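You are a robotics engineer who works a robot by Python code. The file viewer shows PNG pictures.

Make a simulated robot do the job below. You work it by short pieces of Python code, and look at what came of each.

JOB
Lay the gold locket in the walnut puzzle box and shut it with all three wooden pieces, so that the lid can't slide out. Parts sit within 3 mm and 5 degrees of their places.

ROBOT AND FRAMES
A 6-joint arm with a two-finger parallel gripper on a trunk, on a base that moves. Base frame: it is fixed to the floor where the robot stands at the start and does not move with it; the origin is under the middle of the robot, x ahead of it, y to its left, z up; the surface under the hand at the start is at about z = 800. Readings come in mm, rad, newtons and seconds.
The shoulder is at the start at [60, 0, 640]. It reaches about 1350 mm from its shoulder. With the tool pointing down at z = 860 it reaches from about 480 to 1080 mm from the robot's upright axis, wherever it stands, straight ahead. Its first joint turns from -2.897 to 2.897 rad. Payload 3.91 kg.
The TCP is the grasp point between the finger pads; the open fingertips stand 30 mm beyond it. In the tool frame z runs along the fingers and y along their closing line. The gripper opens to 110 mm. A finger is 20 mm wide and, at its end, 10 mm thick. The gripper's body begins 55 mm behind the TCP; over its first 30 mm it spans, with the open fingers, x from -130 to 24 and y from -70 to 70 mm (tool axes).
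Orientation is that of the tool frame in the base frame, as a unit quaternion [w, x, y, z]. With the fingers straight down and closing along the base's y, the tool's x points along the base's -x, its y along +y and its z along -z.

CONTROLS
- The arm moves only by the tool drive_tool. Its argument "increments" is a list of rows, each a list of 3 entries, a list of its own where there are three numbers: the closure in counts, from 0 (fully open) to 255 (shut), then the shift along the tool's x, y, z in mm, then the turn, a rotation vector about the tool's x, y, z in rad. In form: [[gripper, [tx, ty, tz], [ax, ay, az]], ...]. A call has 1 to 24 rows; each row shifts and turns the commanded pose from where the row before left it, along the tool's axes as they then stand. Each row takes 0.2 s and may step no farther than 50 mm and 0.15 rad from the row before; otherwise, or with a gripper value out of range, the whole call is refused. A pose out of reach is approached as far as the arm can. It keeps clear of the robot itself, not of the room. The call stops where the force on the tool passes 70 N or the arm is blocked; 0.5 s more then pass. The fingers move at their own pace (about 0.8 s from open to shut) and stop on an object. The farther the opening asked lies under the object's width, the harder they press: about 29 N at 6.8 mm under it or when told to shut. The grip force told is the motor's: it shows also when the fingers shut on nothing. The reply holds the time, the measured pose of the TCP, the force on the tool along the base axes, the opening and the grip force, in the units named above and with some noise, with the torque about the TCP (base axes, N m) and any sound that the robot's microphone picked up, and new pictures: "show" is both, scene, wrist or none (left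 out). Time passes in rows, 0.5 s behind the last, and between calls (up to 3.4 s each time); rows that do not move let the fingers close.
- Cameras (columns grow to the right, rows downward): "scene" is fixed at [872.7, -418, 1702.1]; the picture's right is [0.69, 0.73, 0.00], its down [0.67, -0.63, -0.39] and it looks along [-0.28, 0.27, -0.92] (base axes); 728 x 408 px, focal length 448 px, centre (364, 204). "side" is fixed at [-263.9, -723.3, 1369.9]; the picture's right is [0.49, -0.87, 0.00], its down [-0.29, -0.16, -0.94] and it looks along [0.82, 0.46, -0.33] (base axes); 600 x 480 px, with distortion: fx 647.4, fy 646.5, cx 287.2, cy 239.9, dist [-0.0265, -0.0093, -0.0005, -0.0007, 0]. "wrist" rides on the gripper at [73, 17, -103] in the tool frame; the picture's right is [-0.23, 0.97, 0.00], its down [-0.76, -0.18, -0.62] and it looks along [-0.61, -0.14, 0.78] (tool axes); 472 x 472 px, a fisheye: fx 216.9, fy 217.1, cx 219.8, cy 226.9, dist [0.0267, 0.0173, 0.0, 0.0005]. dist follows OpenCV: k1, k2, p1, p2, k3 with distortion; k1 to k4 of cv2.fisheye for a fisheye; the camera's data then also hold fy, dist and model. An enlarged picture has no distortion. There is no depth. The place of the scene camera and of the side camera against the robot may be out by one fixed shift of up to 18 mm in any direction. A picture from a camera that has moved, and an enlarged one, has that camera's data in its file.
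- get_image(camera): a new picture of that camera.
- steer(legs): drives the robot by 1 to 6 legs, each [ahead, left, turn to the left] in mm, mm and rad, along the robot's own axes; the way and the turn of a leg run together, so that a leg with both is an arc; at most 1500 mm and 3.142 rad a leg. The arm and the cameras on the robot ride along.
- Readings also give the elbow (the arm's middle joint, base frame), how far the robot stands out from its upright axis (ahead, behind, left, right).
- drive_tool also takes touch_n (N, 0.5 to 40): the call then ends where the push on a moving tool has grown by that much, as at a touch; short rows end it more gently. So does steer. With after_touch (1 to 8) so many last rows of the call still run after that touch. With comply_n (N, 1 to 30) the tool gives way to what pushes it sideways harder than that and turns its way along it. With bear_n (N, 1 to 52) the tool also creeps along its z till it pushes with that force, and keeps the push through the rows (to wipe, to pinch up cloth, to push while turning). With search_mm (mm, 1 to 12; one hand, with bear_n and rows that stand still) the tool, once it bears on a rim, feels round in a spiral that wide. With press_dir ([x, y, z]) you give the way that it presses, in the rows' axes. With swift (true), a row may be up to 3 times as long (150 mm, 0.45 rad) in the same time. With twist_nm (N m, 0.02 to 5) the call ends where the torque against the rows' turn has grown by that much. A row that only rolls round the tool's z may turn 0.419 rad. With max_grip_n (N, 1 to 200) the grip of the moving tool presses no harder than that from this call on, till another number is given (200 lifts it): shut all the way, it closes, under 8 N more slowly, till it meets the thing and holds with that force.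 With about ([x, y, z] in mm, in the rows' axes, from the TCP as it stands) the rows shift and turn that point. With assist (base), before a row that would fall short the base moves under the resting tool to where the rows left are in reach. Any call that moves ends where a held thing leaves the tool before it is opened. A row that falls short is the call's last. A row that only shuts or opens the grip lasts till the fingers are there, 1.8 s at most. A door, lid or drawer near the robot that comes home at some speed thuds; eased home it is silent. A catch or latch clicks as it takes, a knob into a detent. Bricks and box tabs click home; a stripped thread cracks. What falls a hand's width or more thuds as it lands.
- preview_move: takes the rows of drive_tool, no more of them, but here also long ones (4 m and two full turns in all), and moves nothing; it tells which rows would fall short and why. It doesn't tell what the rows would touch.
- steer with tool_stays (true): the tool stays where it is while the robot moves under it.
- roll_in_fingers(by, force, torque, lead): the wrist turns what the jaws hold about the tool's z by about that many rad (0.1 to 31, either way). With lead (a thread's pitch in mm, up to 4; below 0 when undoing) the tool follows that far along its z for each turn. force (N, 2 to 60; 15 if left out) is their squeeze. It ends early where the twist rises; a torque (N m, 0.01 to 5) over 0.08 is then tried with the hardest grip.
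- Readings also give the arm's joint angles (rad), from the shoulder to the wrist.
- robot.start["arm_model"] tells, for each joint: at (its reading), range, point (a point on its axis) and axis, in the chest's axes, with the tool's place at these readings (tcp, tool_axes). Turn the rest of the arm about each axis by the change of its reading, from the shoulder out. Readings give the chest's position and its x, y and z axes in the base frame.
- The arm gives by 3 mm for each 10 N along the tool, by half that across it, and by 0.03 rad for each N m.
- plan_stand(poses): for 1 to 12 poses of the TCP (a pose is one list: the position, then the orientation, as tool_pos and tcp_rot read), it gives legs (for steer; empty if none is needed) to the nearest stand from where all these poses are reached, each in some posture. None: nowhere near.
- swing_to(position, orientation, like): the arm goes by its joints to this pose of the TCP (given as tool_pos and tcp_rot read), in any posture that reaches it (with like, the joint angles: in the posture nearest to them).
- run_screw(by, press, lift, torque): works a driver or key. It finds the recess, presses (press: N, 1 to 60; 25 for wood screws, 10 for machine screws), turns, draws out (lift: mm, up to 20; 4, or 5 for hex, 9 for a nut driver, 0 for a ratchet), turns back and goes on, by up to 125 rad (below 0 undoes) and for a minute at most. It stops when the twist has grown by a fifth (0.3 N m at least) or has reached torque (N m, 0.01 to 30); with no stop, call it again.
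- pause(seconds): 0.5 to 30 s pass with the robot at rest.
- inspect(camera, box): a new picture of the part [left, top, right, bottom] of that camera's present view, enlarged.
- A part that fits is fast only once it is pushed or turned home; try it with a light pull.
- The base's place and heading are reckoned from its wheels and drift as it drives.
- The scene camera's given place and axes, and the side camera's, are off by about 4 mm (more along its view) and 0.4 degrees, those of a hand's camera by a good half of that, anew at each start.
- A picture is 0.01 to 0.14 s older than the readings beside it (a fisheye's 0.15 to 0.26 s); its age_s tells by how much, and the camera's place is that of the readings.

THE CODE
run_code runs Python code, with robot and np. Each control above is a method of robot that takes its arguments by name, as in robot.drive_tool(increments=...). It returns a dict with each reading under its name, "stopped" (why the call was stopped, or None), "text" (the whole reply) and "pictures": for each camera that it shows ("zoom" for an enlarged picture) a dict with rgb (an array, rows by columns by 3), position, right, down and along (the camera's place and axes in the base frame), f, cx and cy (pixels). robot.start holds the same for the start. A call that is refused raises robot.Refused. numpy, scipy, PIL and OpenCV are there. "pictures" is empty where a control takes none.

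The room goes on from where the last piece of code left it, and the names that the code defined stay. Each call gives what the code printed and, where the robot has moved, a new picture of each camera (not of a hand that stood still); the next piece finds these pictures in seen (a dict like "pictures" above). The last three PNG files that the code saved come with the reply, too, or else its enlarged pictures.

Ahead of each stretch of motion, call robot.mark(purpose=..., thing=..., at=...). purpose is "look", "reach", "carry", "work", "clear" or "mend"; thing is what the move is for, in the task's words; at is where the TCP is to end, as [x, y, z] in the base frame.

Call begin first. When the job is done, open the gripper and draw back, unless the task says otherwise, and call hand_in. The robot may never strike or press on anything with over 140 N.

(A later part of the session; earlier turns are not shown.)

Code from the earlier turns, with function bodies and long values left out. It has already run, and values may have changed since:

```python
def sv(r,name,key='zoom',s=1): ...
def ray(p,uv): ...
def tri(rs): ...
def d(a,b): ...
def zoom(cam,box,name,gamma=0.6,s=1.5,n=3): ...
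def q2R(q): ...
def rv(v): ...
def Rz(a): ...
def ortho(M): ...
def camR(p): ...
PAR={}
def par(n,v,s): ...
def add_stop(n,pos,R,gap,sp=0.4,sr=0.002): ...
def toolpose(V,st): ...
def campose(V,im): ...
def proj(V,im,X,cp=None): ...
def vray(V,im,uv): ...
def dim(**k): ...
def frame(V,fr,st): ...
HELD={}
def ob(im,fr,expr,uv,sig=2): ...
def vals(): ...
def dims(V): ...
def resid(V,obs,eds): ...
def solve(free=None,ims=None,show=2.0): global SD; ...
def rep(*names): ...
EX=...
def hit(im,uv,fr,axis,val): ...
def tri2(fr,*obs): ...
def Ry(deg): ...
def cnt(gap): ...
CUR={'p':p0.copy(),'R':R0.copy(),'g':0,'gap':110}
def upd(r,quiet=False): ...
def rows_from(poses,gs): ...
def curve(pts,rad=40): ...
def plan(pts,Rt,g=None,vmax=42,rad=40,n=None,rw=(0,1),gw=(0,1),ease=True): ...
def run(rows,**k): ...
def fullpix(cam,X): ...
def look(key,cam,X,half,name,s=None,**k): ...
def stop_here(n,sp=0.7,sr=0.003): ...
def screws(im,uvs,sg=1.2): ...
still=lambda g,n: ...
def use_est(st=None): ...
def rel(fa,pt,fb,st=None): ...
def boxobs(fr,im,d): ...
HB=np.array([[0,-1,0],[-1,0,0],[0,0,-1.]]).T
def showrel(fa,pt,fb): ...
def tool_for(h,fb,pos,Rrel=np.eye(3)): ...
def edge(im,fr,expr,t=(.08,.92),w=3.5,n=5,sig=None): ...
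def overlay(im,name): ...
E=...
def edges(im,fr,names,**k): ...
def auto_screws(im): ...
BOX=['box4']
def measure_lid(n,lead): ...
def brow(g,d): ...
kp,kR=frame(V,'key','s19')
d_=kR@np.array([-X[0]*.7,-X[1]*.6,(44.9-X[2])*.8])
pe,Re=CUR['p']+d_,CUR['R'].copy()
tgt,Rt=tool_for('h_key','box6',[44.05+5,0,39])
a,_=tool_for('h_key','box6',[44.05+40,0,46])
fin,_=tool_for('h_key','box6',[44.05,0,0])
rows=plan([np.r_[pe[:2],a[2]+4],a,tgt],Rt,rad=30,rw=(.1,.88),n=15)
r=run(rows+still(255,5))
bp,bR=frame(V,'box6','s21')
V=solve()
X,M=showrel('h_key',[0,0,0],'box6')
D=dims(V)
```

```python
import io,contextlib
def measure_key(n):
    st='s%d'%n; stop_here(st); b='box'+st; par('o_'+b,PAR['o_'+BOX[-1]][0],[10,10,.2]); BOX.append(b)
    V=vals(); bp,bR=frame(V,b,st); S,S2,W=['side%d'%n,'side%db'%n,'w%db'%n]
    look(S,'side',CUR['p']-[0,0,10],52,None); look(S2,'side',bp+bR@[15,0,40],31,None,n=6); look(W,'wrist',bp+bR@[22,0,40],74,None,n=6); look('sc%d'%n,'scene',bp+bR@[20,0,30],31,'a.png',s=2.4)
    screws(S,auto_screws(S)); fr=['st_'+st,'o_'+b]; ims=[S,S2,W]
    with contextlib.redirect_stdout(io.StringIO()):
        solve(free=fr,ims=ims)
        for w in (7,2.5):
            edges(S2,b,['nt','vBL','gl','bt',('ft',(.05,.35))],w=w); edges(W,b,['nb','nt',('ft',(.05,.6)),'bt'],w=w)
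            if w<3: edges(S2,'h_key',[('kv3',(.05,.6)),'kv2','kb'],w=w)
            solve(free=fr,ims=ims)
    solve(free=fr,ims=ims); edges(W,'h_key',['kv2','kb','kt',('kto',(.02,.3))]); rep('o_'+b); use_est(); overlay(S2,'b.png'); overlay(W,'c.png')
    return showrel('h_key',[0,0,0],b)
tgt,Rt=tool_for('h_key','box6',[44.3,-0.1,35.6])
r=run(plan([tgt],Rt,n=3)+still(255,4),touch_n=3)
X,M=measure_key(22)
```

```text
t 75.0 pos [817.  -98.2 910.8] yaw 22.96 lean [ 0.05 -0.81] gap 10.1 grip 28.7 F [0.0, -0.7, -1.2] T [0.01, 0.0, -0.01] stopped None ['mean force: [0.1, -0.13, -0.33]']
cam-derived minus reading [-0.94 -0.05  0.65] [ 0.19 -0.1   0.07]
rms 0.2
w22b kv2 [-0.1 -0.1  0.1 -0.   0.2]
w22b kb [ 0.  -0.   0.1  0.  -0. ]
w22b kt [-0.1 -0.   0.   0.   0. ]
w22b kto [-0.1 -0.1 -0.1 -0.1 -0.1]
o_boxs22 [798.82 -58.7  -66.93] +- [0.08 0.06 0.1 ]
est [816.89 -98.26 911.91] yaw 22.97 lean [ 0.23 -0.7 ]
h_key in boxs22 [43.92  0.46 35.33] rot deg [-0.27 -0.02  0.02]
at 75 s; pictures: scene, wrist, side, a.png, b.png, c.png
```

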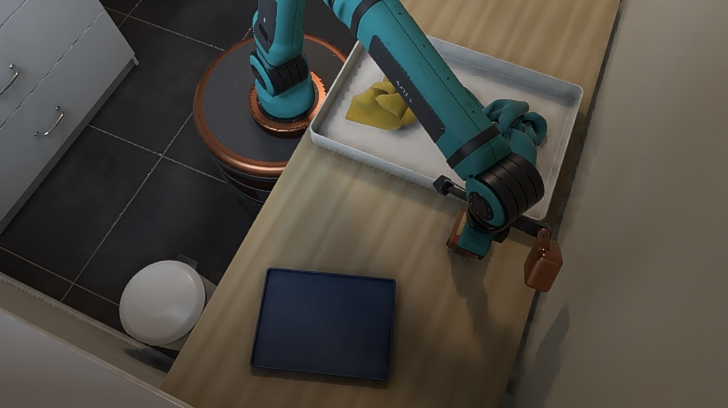

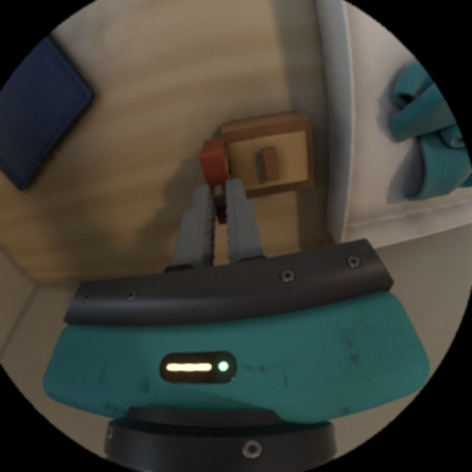

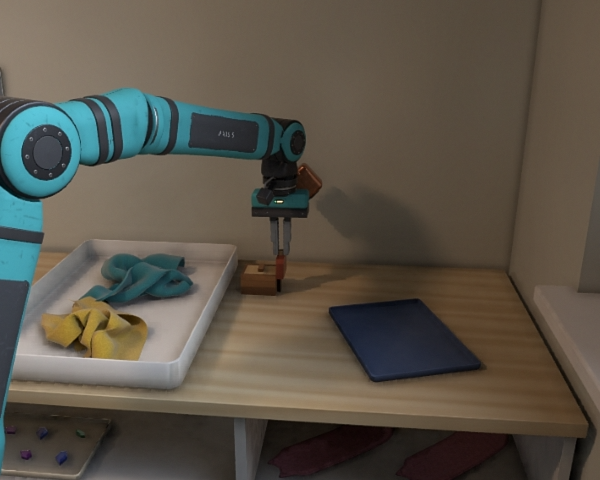

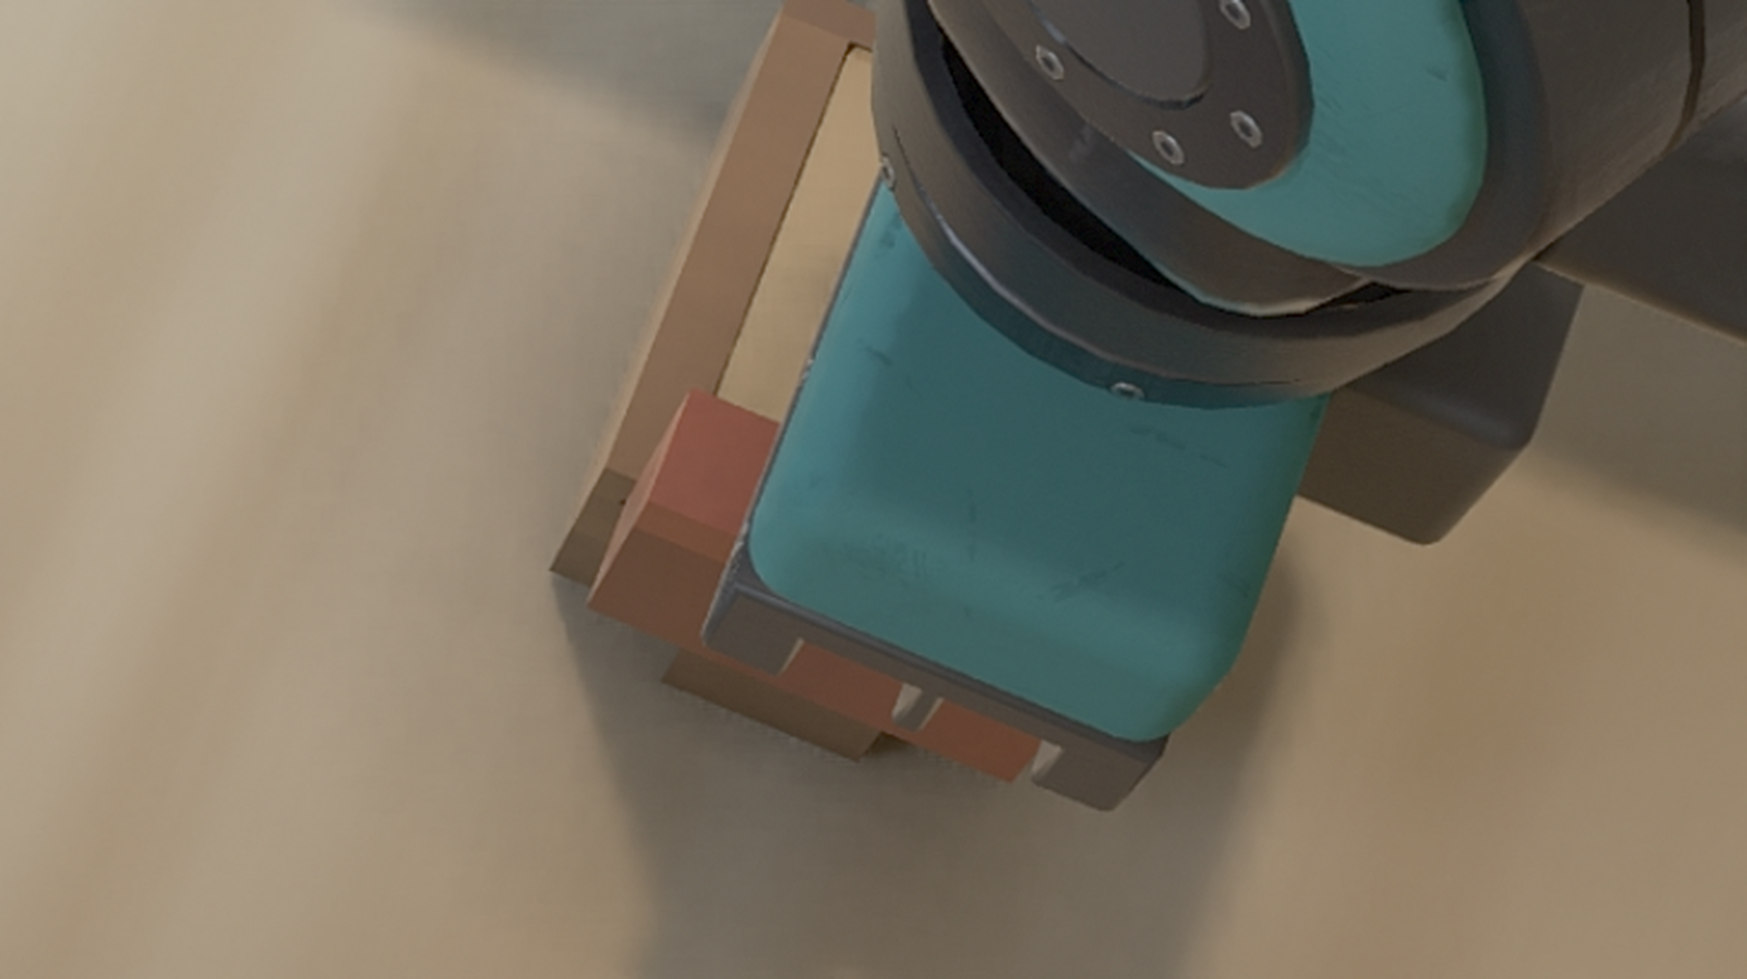

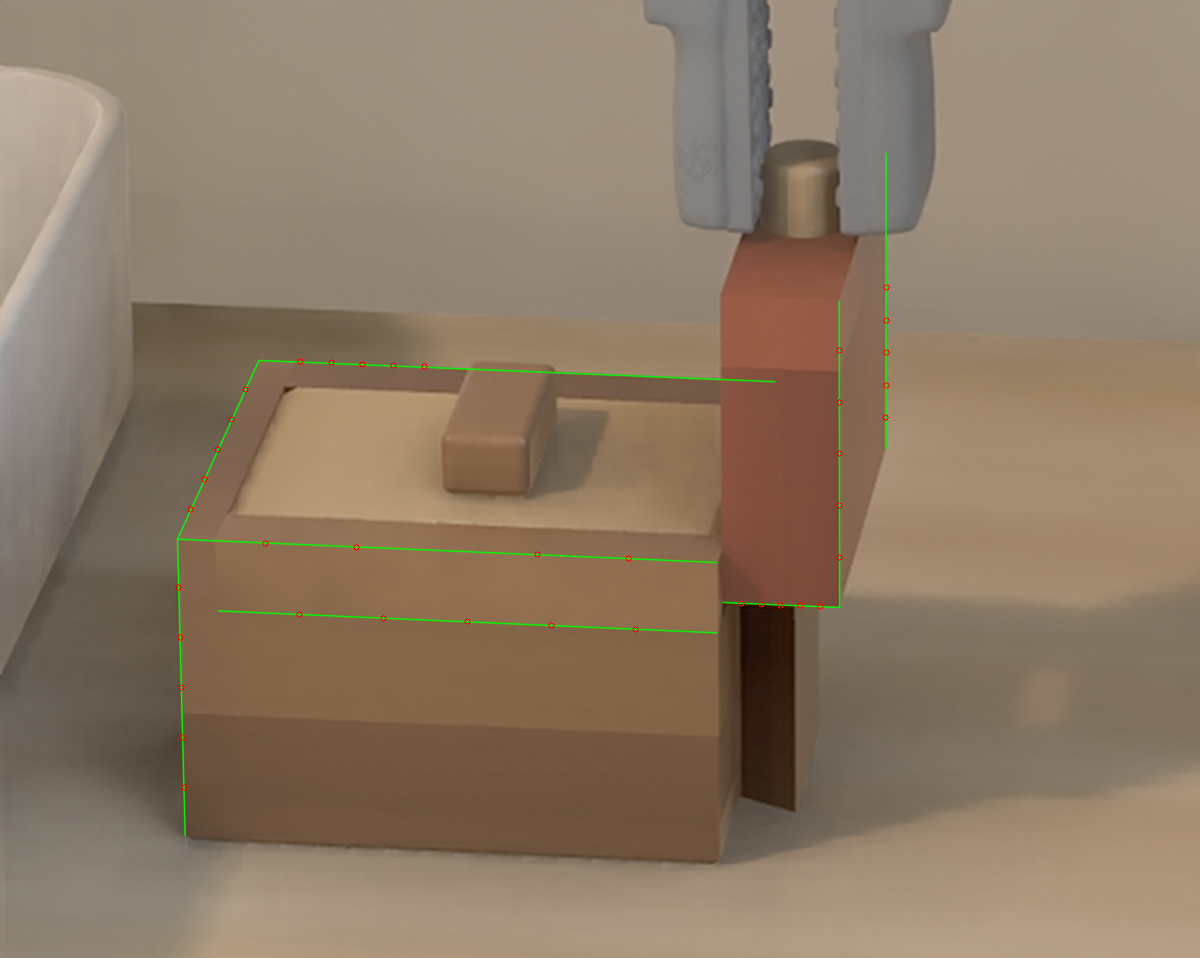

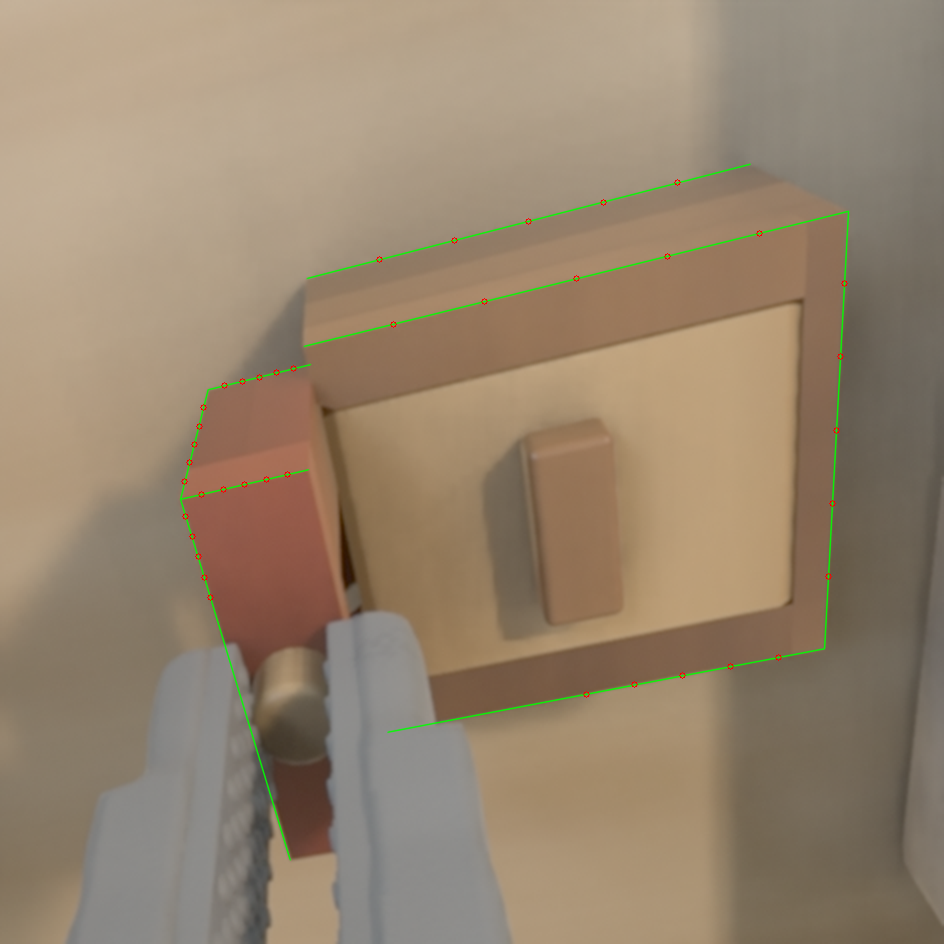

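```python
V=vals(); bp,bR=frame(V,BOX[-1],CUR['st']); Rc=CUR['R']
robot.mark(purpose='work',thing='red wooden key',at=(CUR['p']-[0,0,35.3]).tolist())
rows=[brow(255,[0.03,-0.07,-1.7]) for _ in range(4)]+[brow(255,[0,0,-3.1]) for _ in range(8)]+[brow(255,[0,0,-1.6]) for _ in range(3)]
r=run(rows+still(255,3),touch_n=6)
X,M=measure_key(23)
```

```text
t 79.2 pos [816.  -99.2 876.4] yaw 22.96 lean [ 0.05 -0.81] gap 10.1 grip 29.5 F [1.0, -0.2, 1.1] T [0.01, 0.0, -0.02] stopped None ['mean force: [-0.35, -0.33, 0.48]']
cam-derived minus reading [-0.67  0.18  0.08] [ 0.17 -0.12 -0.05]
rms 0.43
w23b kv2 [0.4 0.1 0.2 0.2 0.4]
w23b kb [-0.3 -0.2 -0.3 -0.3]
w23b kt [-0.1  0.1  0.1  0.1  0.1]
w23b kto [0.1 0.3 0.2 0.1 0.1]
o_boxs23 [797.93 -58.11 -67.3 ] +- [0.08 0.06 0.1 ]
est [815.53 -98.84 875.75] yaw 22.89 lean [ 0.18 -0.69]
h_key in boxs23 [44.78 -0.21 -0.84] rot deg [-0.31  0.    0.31]
at 79 s; pictures: scene, wrist, side, a.png, b.png, c.png
```

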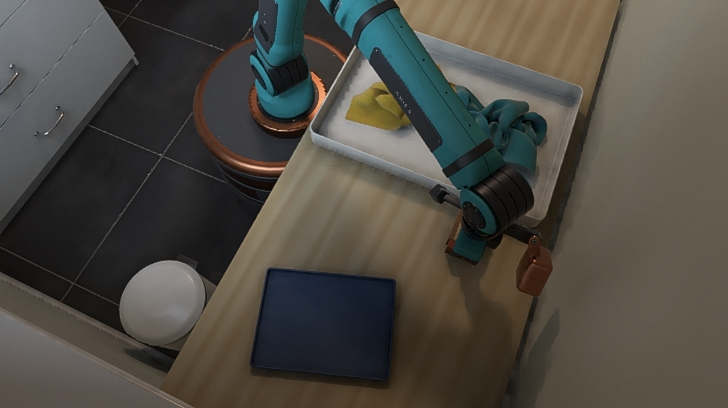

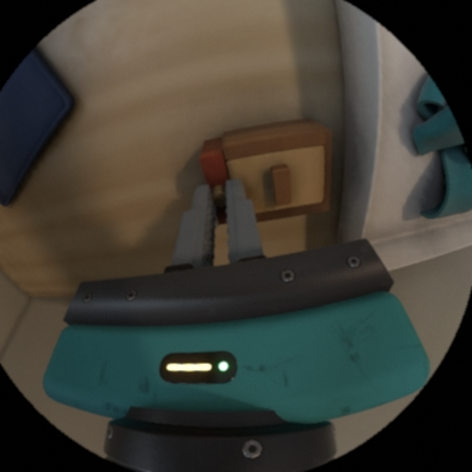

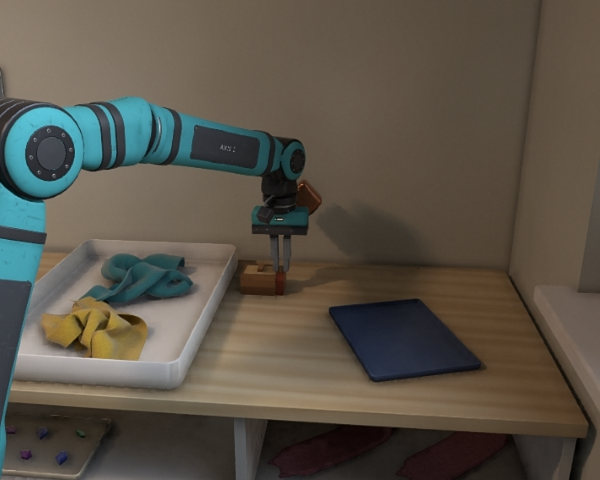

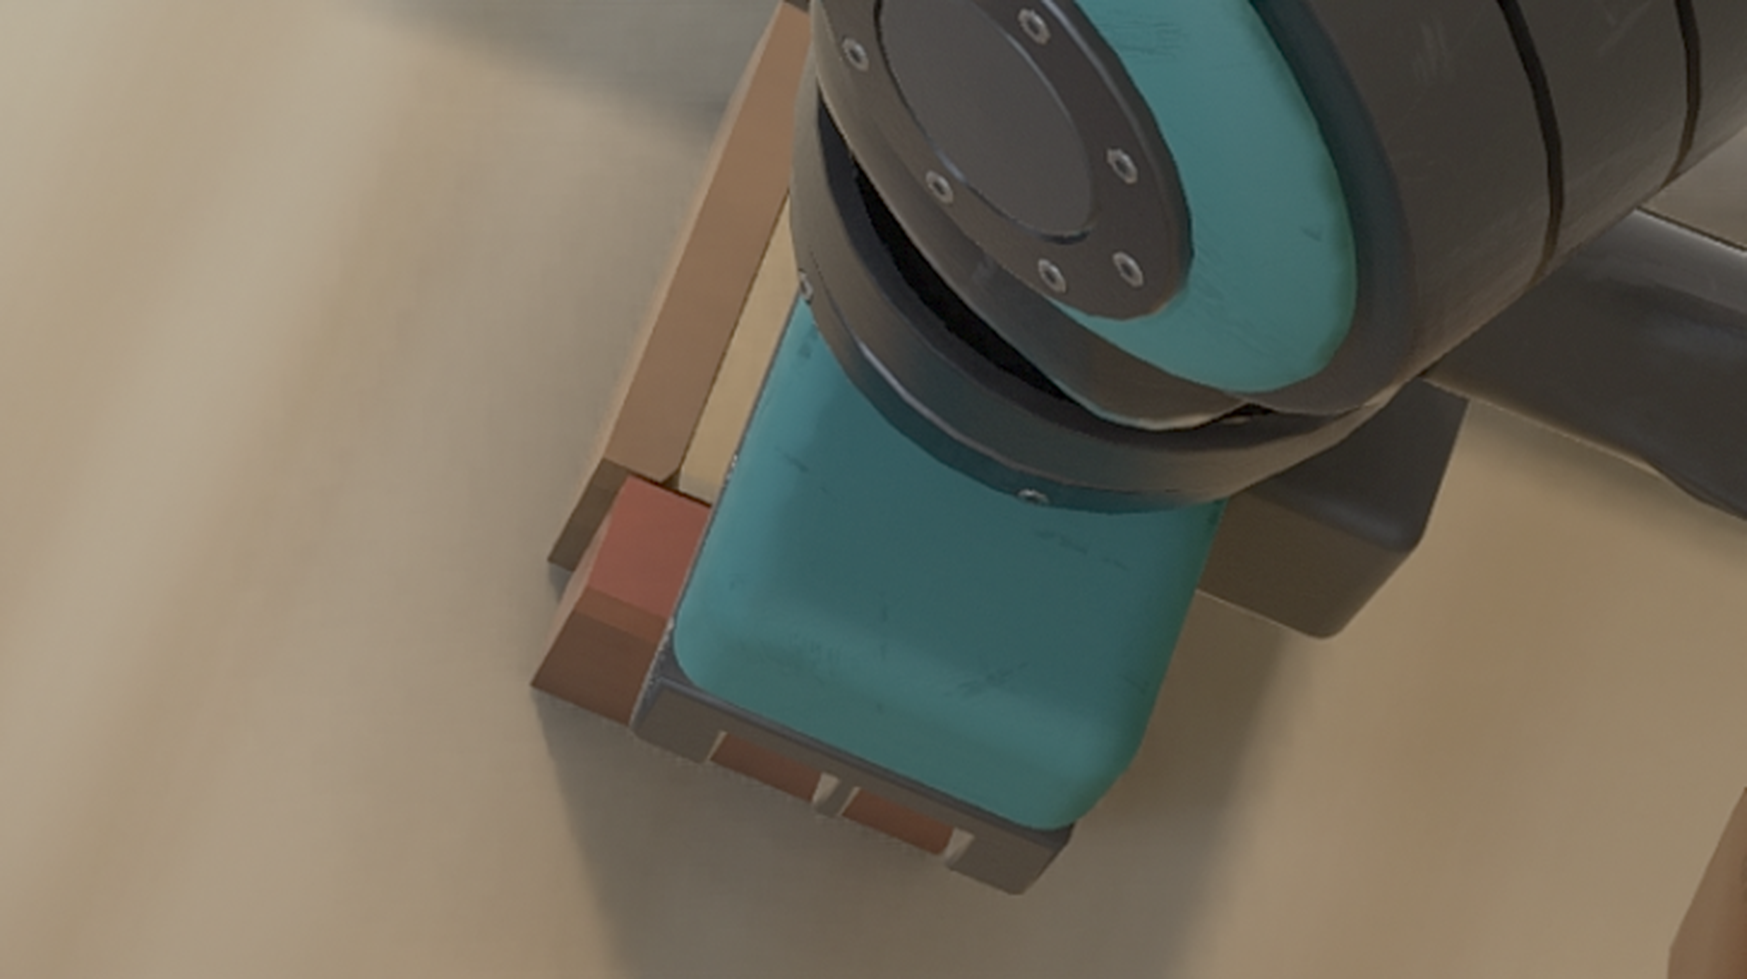

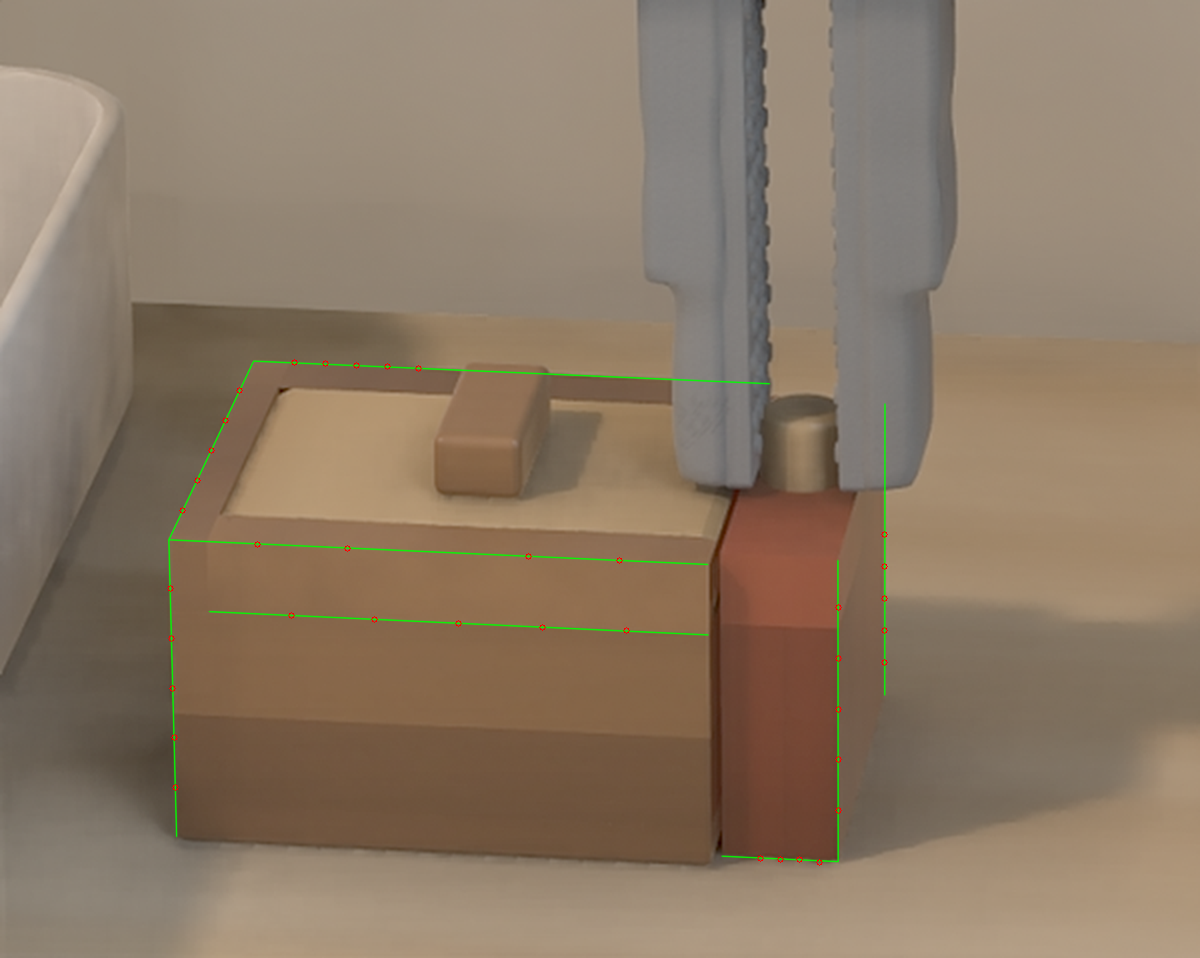

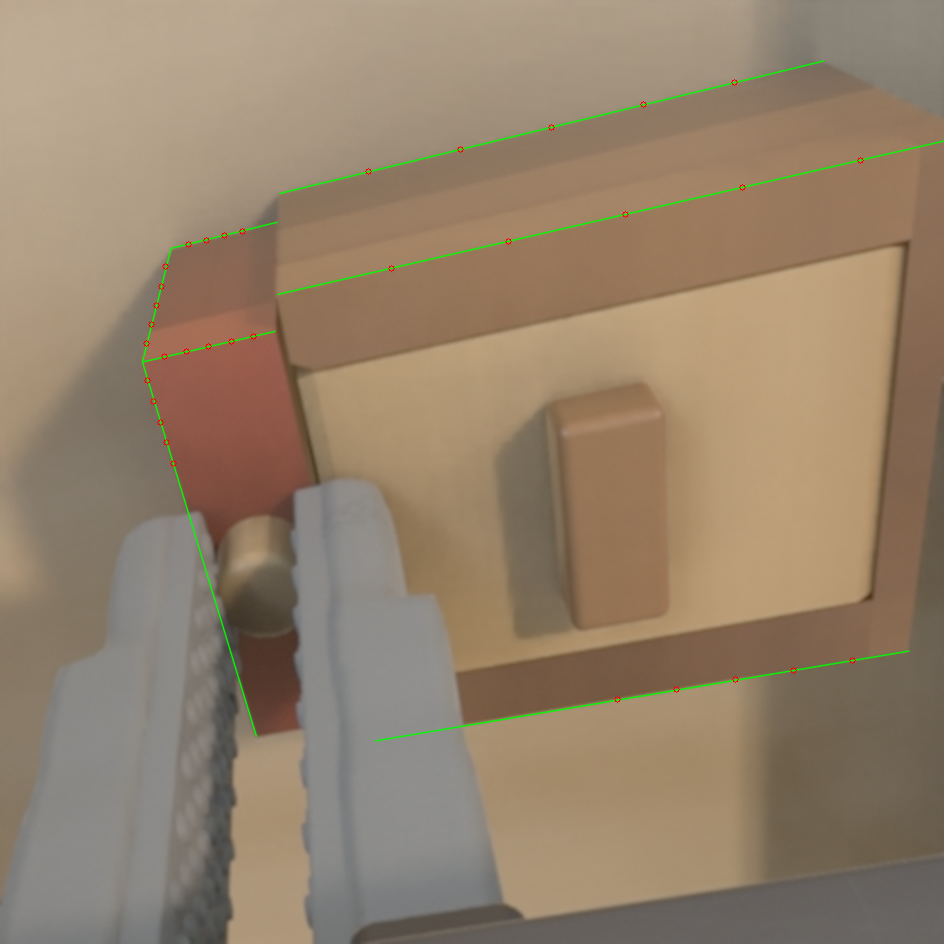

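```python
pe,Re=CUR['p'].copy(),CUR['R'].copy()
r=run([brow(255,[0,0,-0.6]) for _ in range(2)]+still(255,2),touch_n=8)
assert r['contact_force'][2]>2, 'not bottomed'
CUR['p'],CUR['R']=pe,Re
tgt=pe+bR@[40,-130,170]
robot.mark(purpose='clear',thing='red wooden key',at=tgt.tolist())
g=cnt(24); CUR['g']=g
r=run(still(g,1)+plan([pe+[0,0,75],tgt],Ry(23),g=0,gw=(.2,.9),rad=45,n=11))
stop_here('s24'); V=vals(); bp,bR=frame(V,BOX[-1],'s24')
look('side24','side',bp+bR@[8,0,25],28,'a.png',n=6);look('sc24','scene',bp+bR@[8,0,25],33,'b.png',s=2.4,n=6);look('w24','wrist',bp+bR@[8,0,25],42,'c.png',n=6);
```

```text
t 80.2 pos [816.4 -99.5 876.4] yaw 22.96 lean [ 0.02 -0.7 ] gap 10.1 grip 29.4 F [-1.8, 0.8, 3.6] T [0.03, 0.02, 0.02] stopped None ['mean force: [-1.13, 0.79, 2.57]']
t 83.3 pos [ 713.7 -188.6 1044.7] yaw 22.84 lean [-0.14  0.09] gap 108.6 grip 0.1 F [-0.1, -0.4, 0.6] T [0.03, -0.02, 0.0] stopped None []
cam-derived minus reading [-0.23  1.1   1.1 ] [ 0.12 -0.17  0.15]
at 83 s; pictures: scene, wrist, side, a.png, b.png, c.png
```

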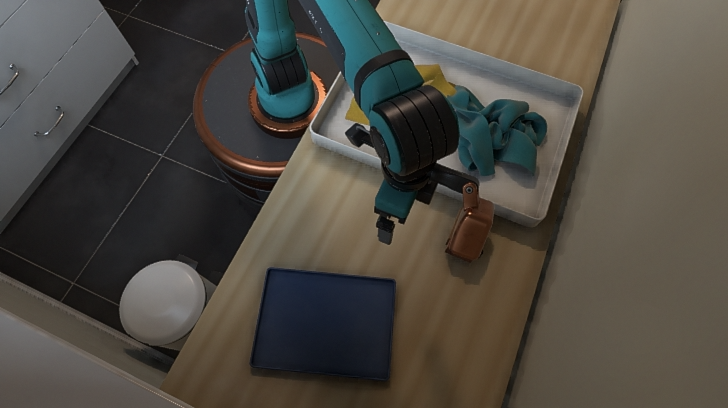

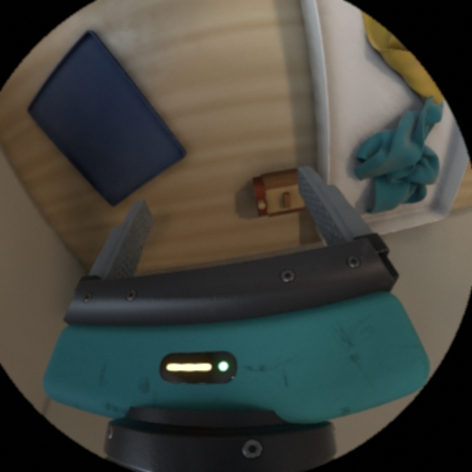

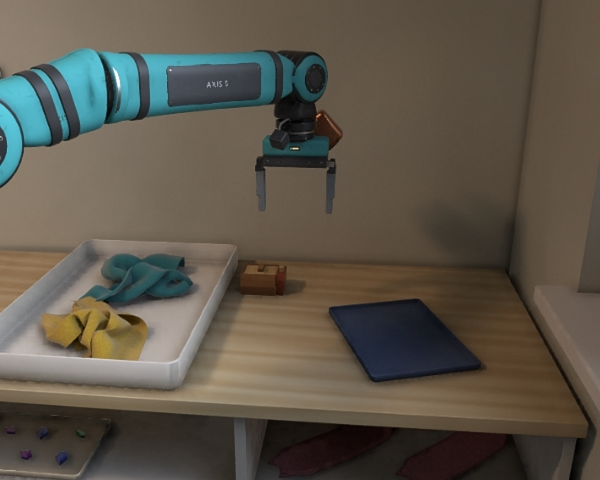

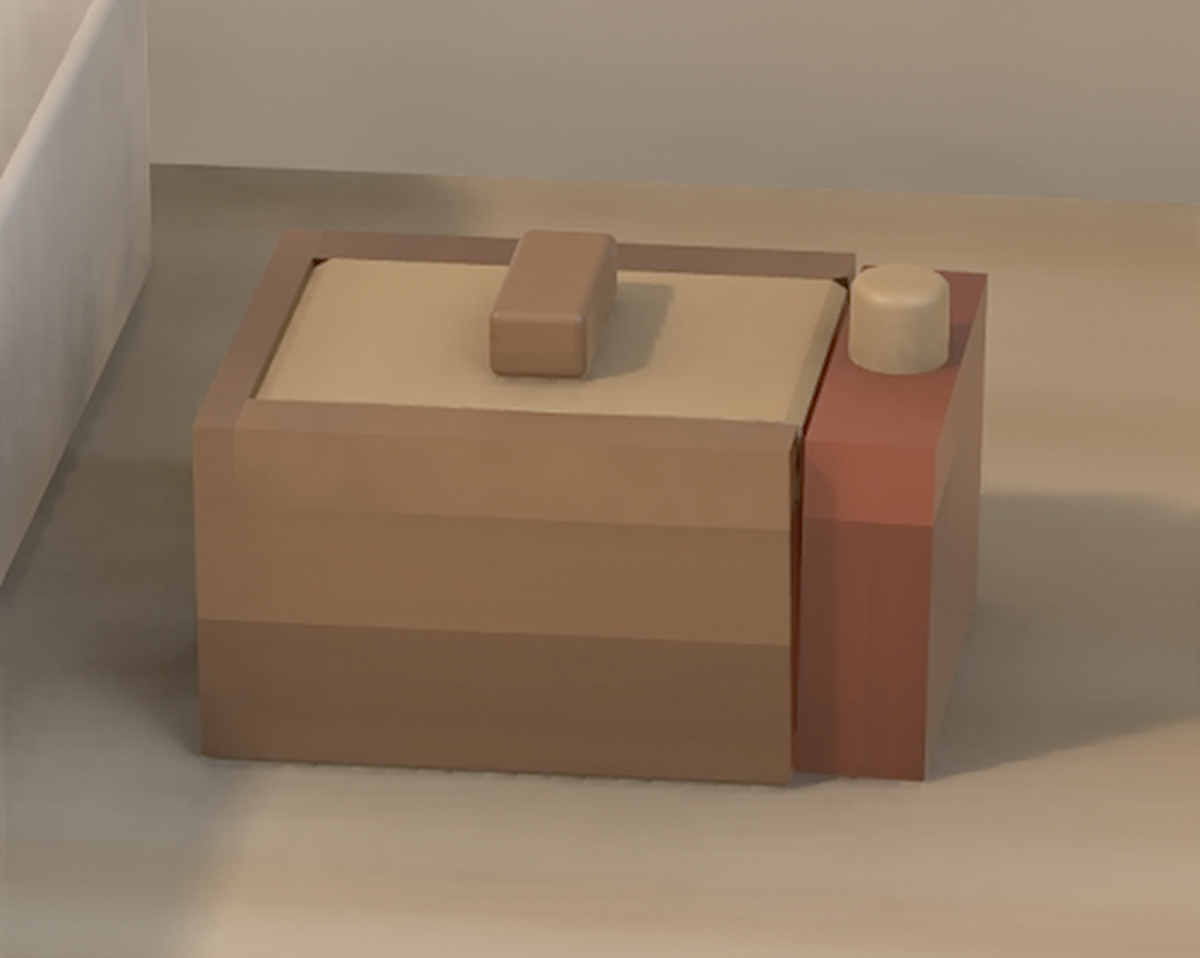

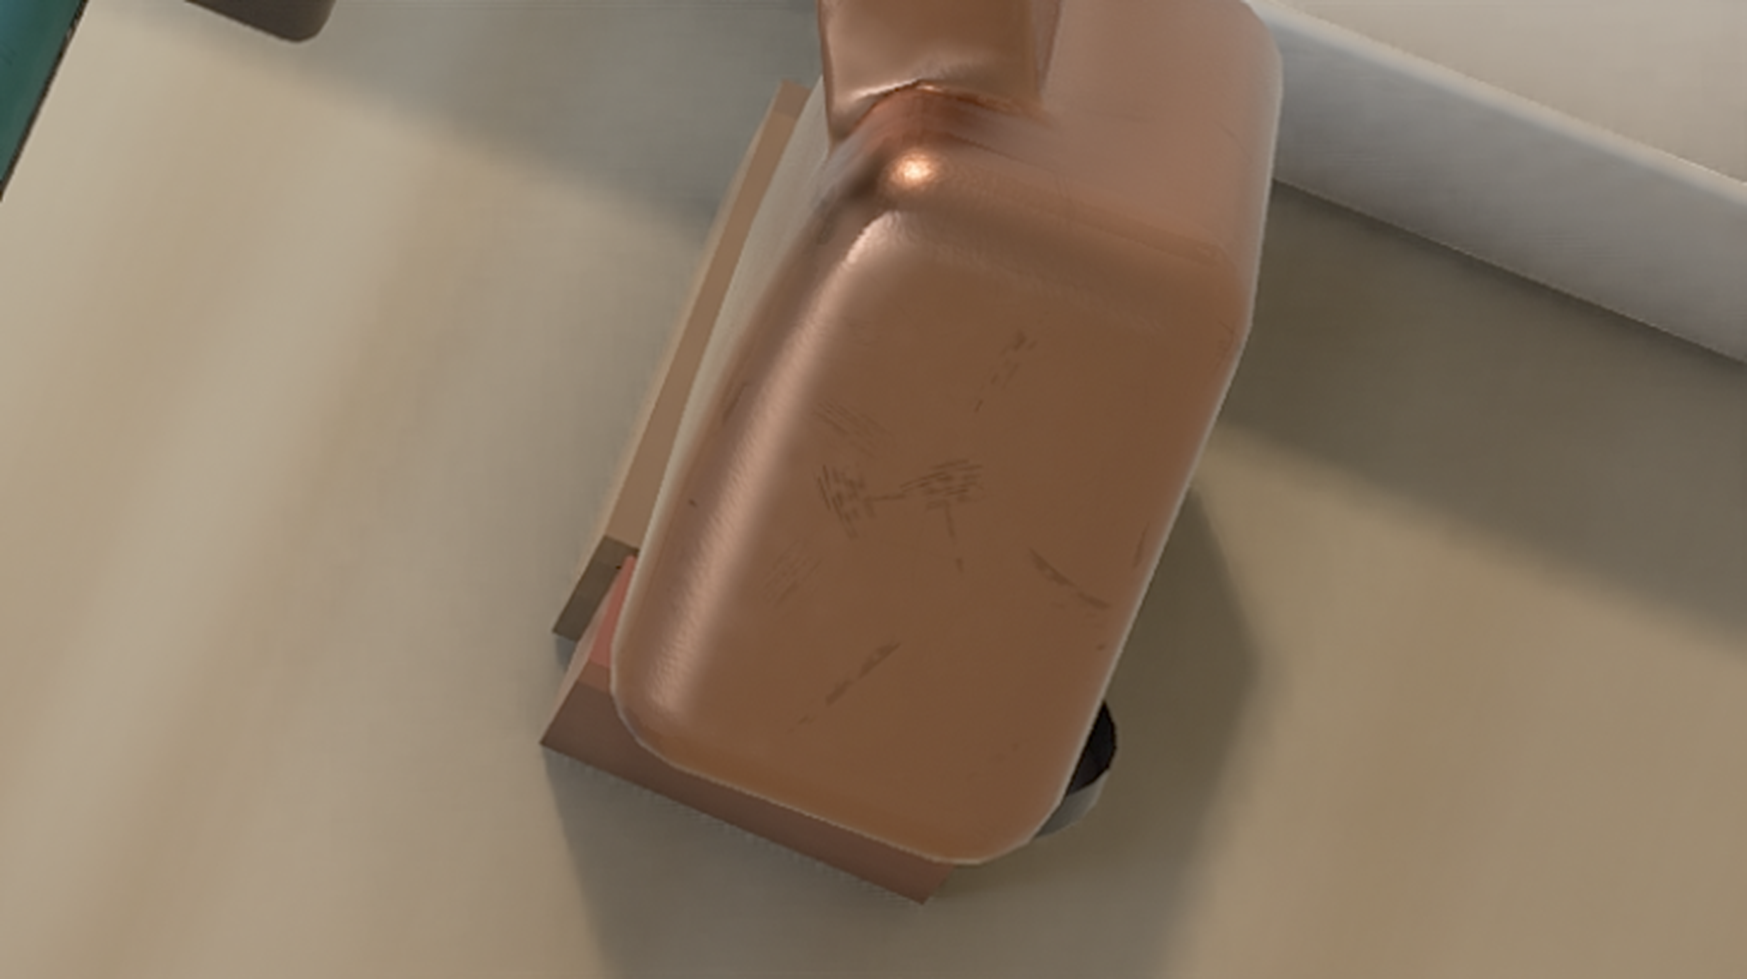

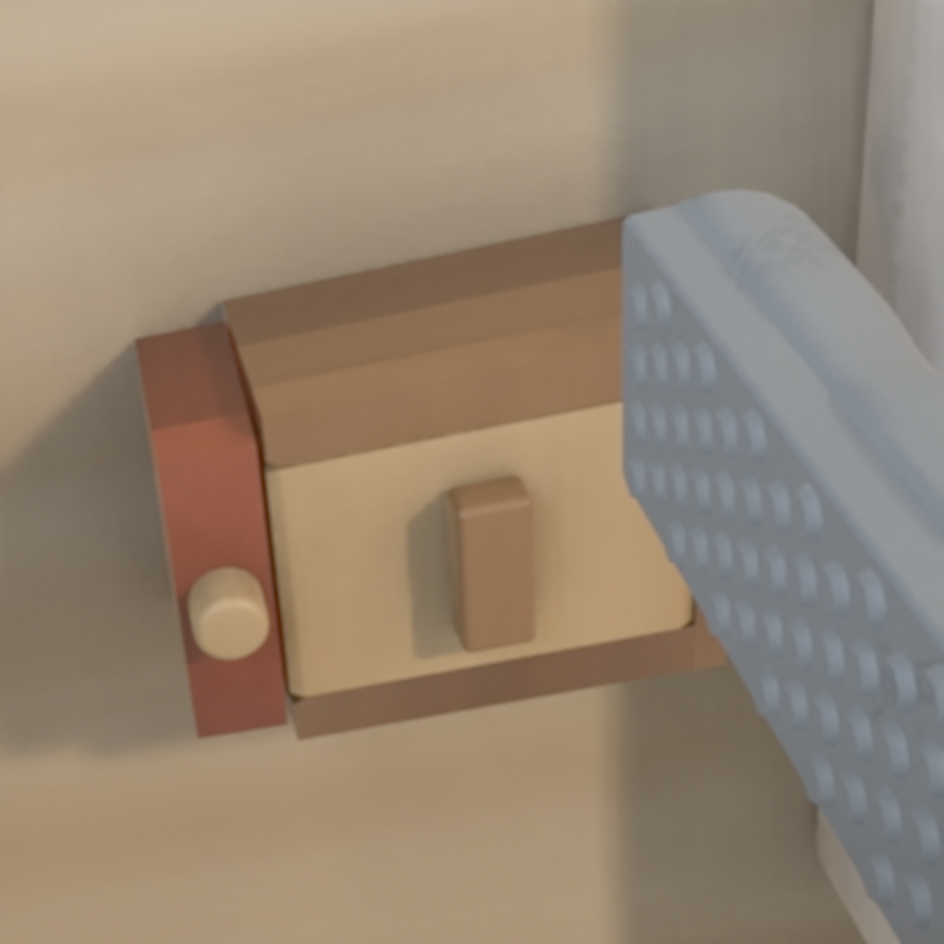

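```python
par('o_boxF',PAR['o_'+BOX[-1]][0],[10,10,.2]); V=vals()
p,R=toolpose(V,'s24'); bp,bR=frame(V,'boxF','s24'); HELD['h_kF']=R.T@bR; par('h_kF',np.r_[R.T@(bp+bR@[44.2,0,0]-p),0,0,0],[5,5,5,.2,.2,.2])
boxobs('boxF','side24',dict(BL=(193,427),BR=(282,229),FR=(855,255),FL0=(791,784),BL0=(202,755)))
boxobs('boxF','sc24',dict(BL=(781,81),FL=(604,534),FL0=(552,630)))
boxobs('boxF','w24',dict(FL0=(222,302),FR=(299,740)))
for im,k,uv in [('side24','k_TL',(805,441)),('side24','k_BL',(936,446)),('side24','k_BR',(988,273)),('side24','k_BL0',(925,780)),('sc24','k_BL0',(540,742)),('sc24','k_BR0',(922,904)),('sc24','k_BL',(589,657)),('w24','k_BL0',(135,339)),('w24','k_BR',(198,739)),('w24','k_TR',(288,724))]: ob(im,'h_kF',EX[k][1],uv)
V=solve(free=['st_s24','o_boxF','h_kF'],ims=['side24','sc24','w24']); showrel('h_kF',[0,0,21.7],'boxF'); rep('o_boxF','o_box')
print('lid nose',hit('side24',(256,398),'boxF',2,42.6),'end wall',-35.95+5.2)
```

```text
rms 0.5
h_kF in boxF [44.62 -0.   21.29] rot deg [-0.09  1.75 -0.24]
o_boxF [797.83 -58.21 -66.96] +- [0.12 0.11 0.14]
o_box [801.49 -61.55 -66.66] +- [ 0. -0. -0.]
lid nose [-30.23 -21.11  42.6 ] end wall -30.750000000000004
at 83 s; pictures: none, as the robot has not moved
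```

Request:
hand_in()

```text
Handed in.
```

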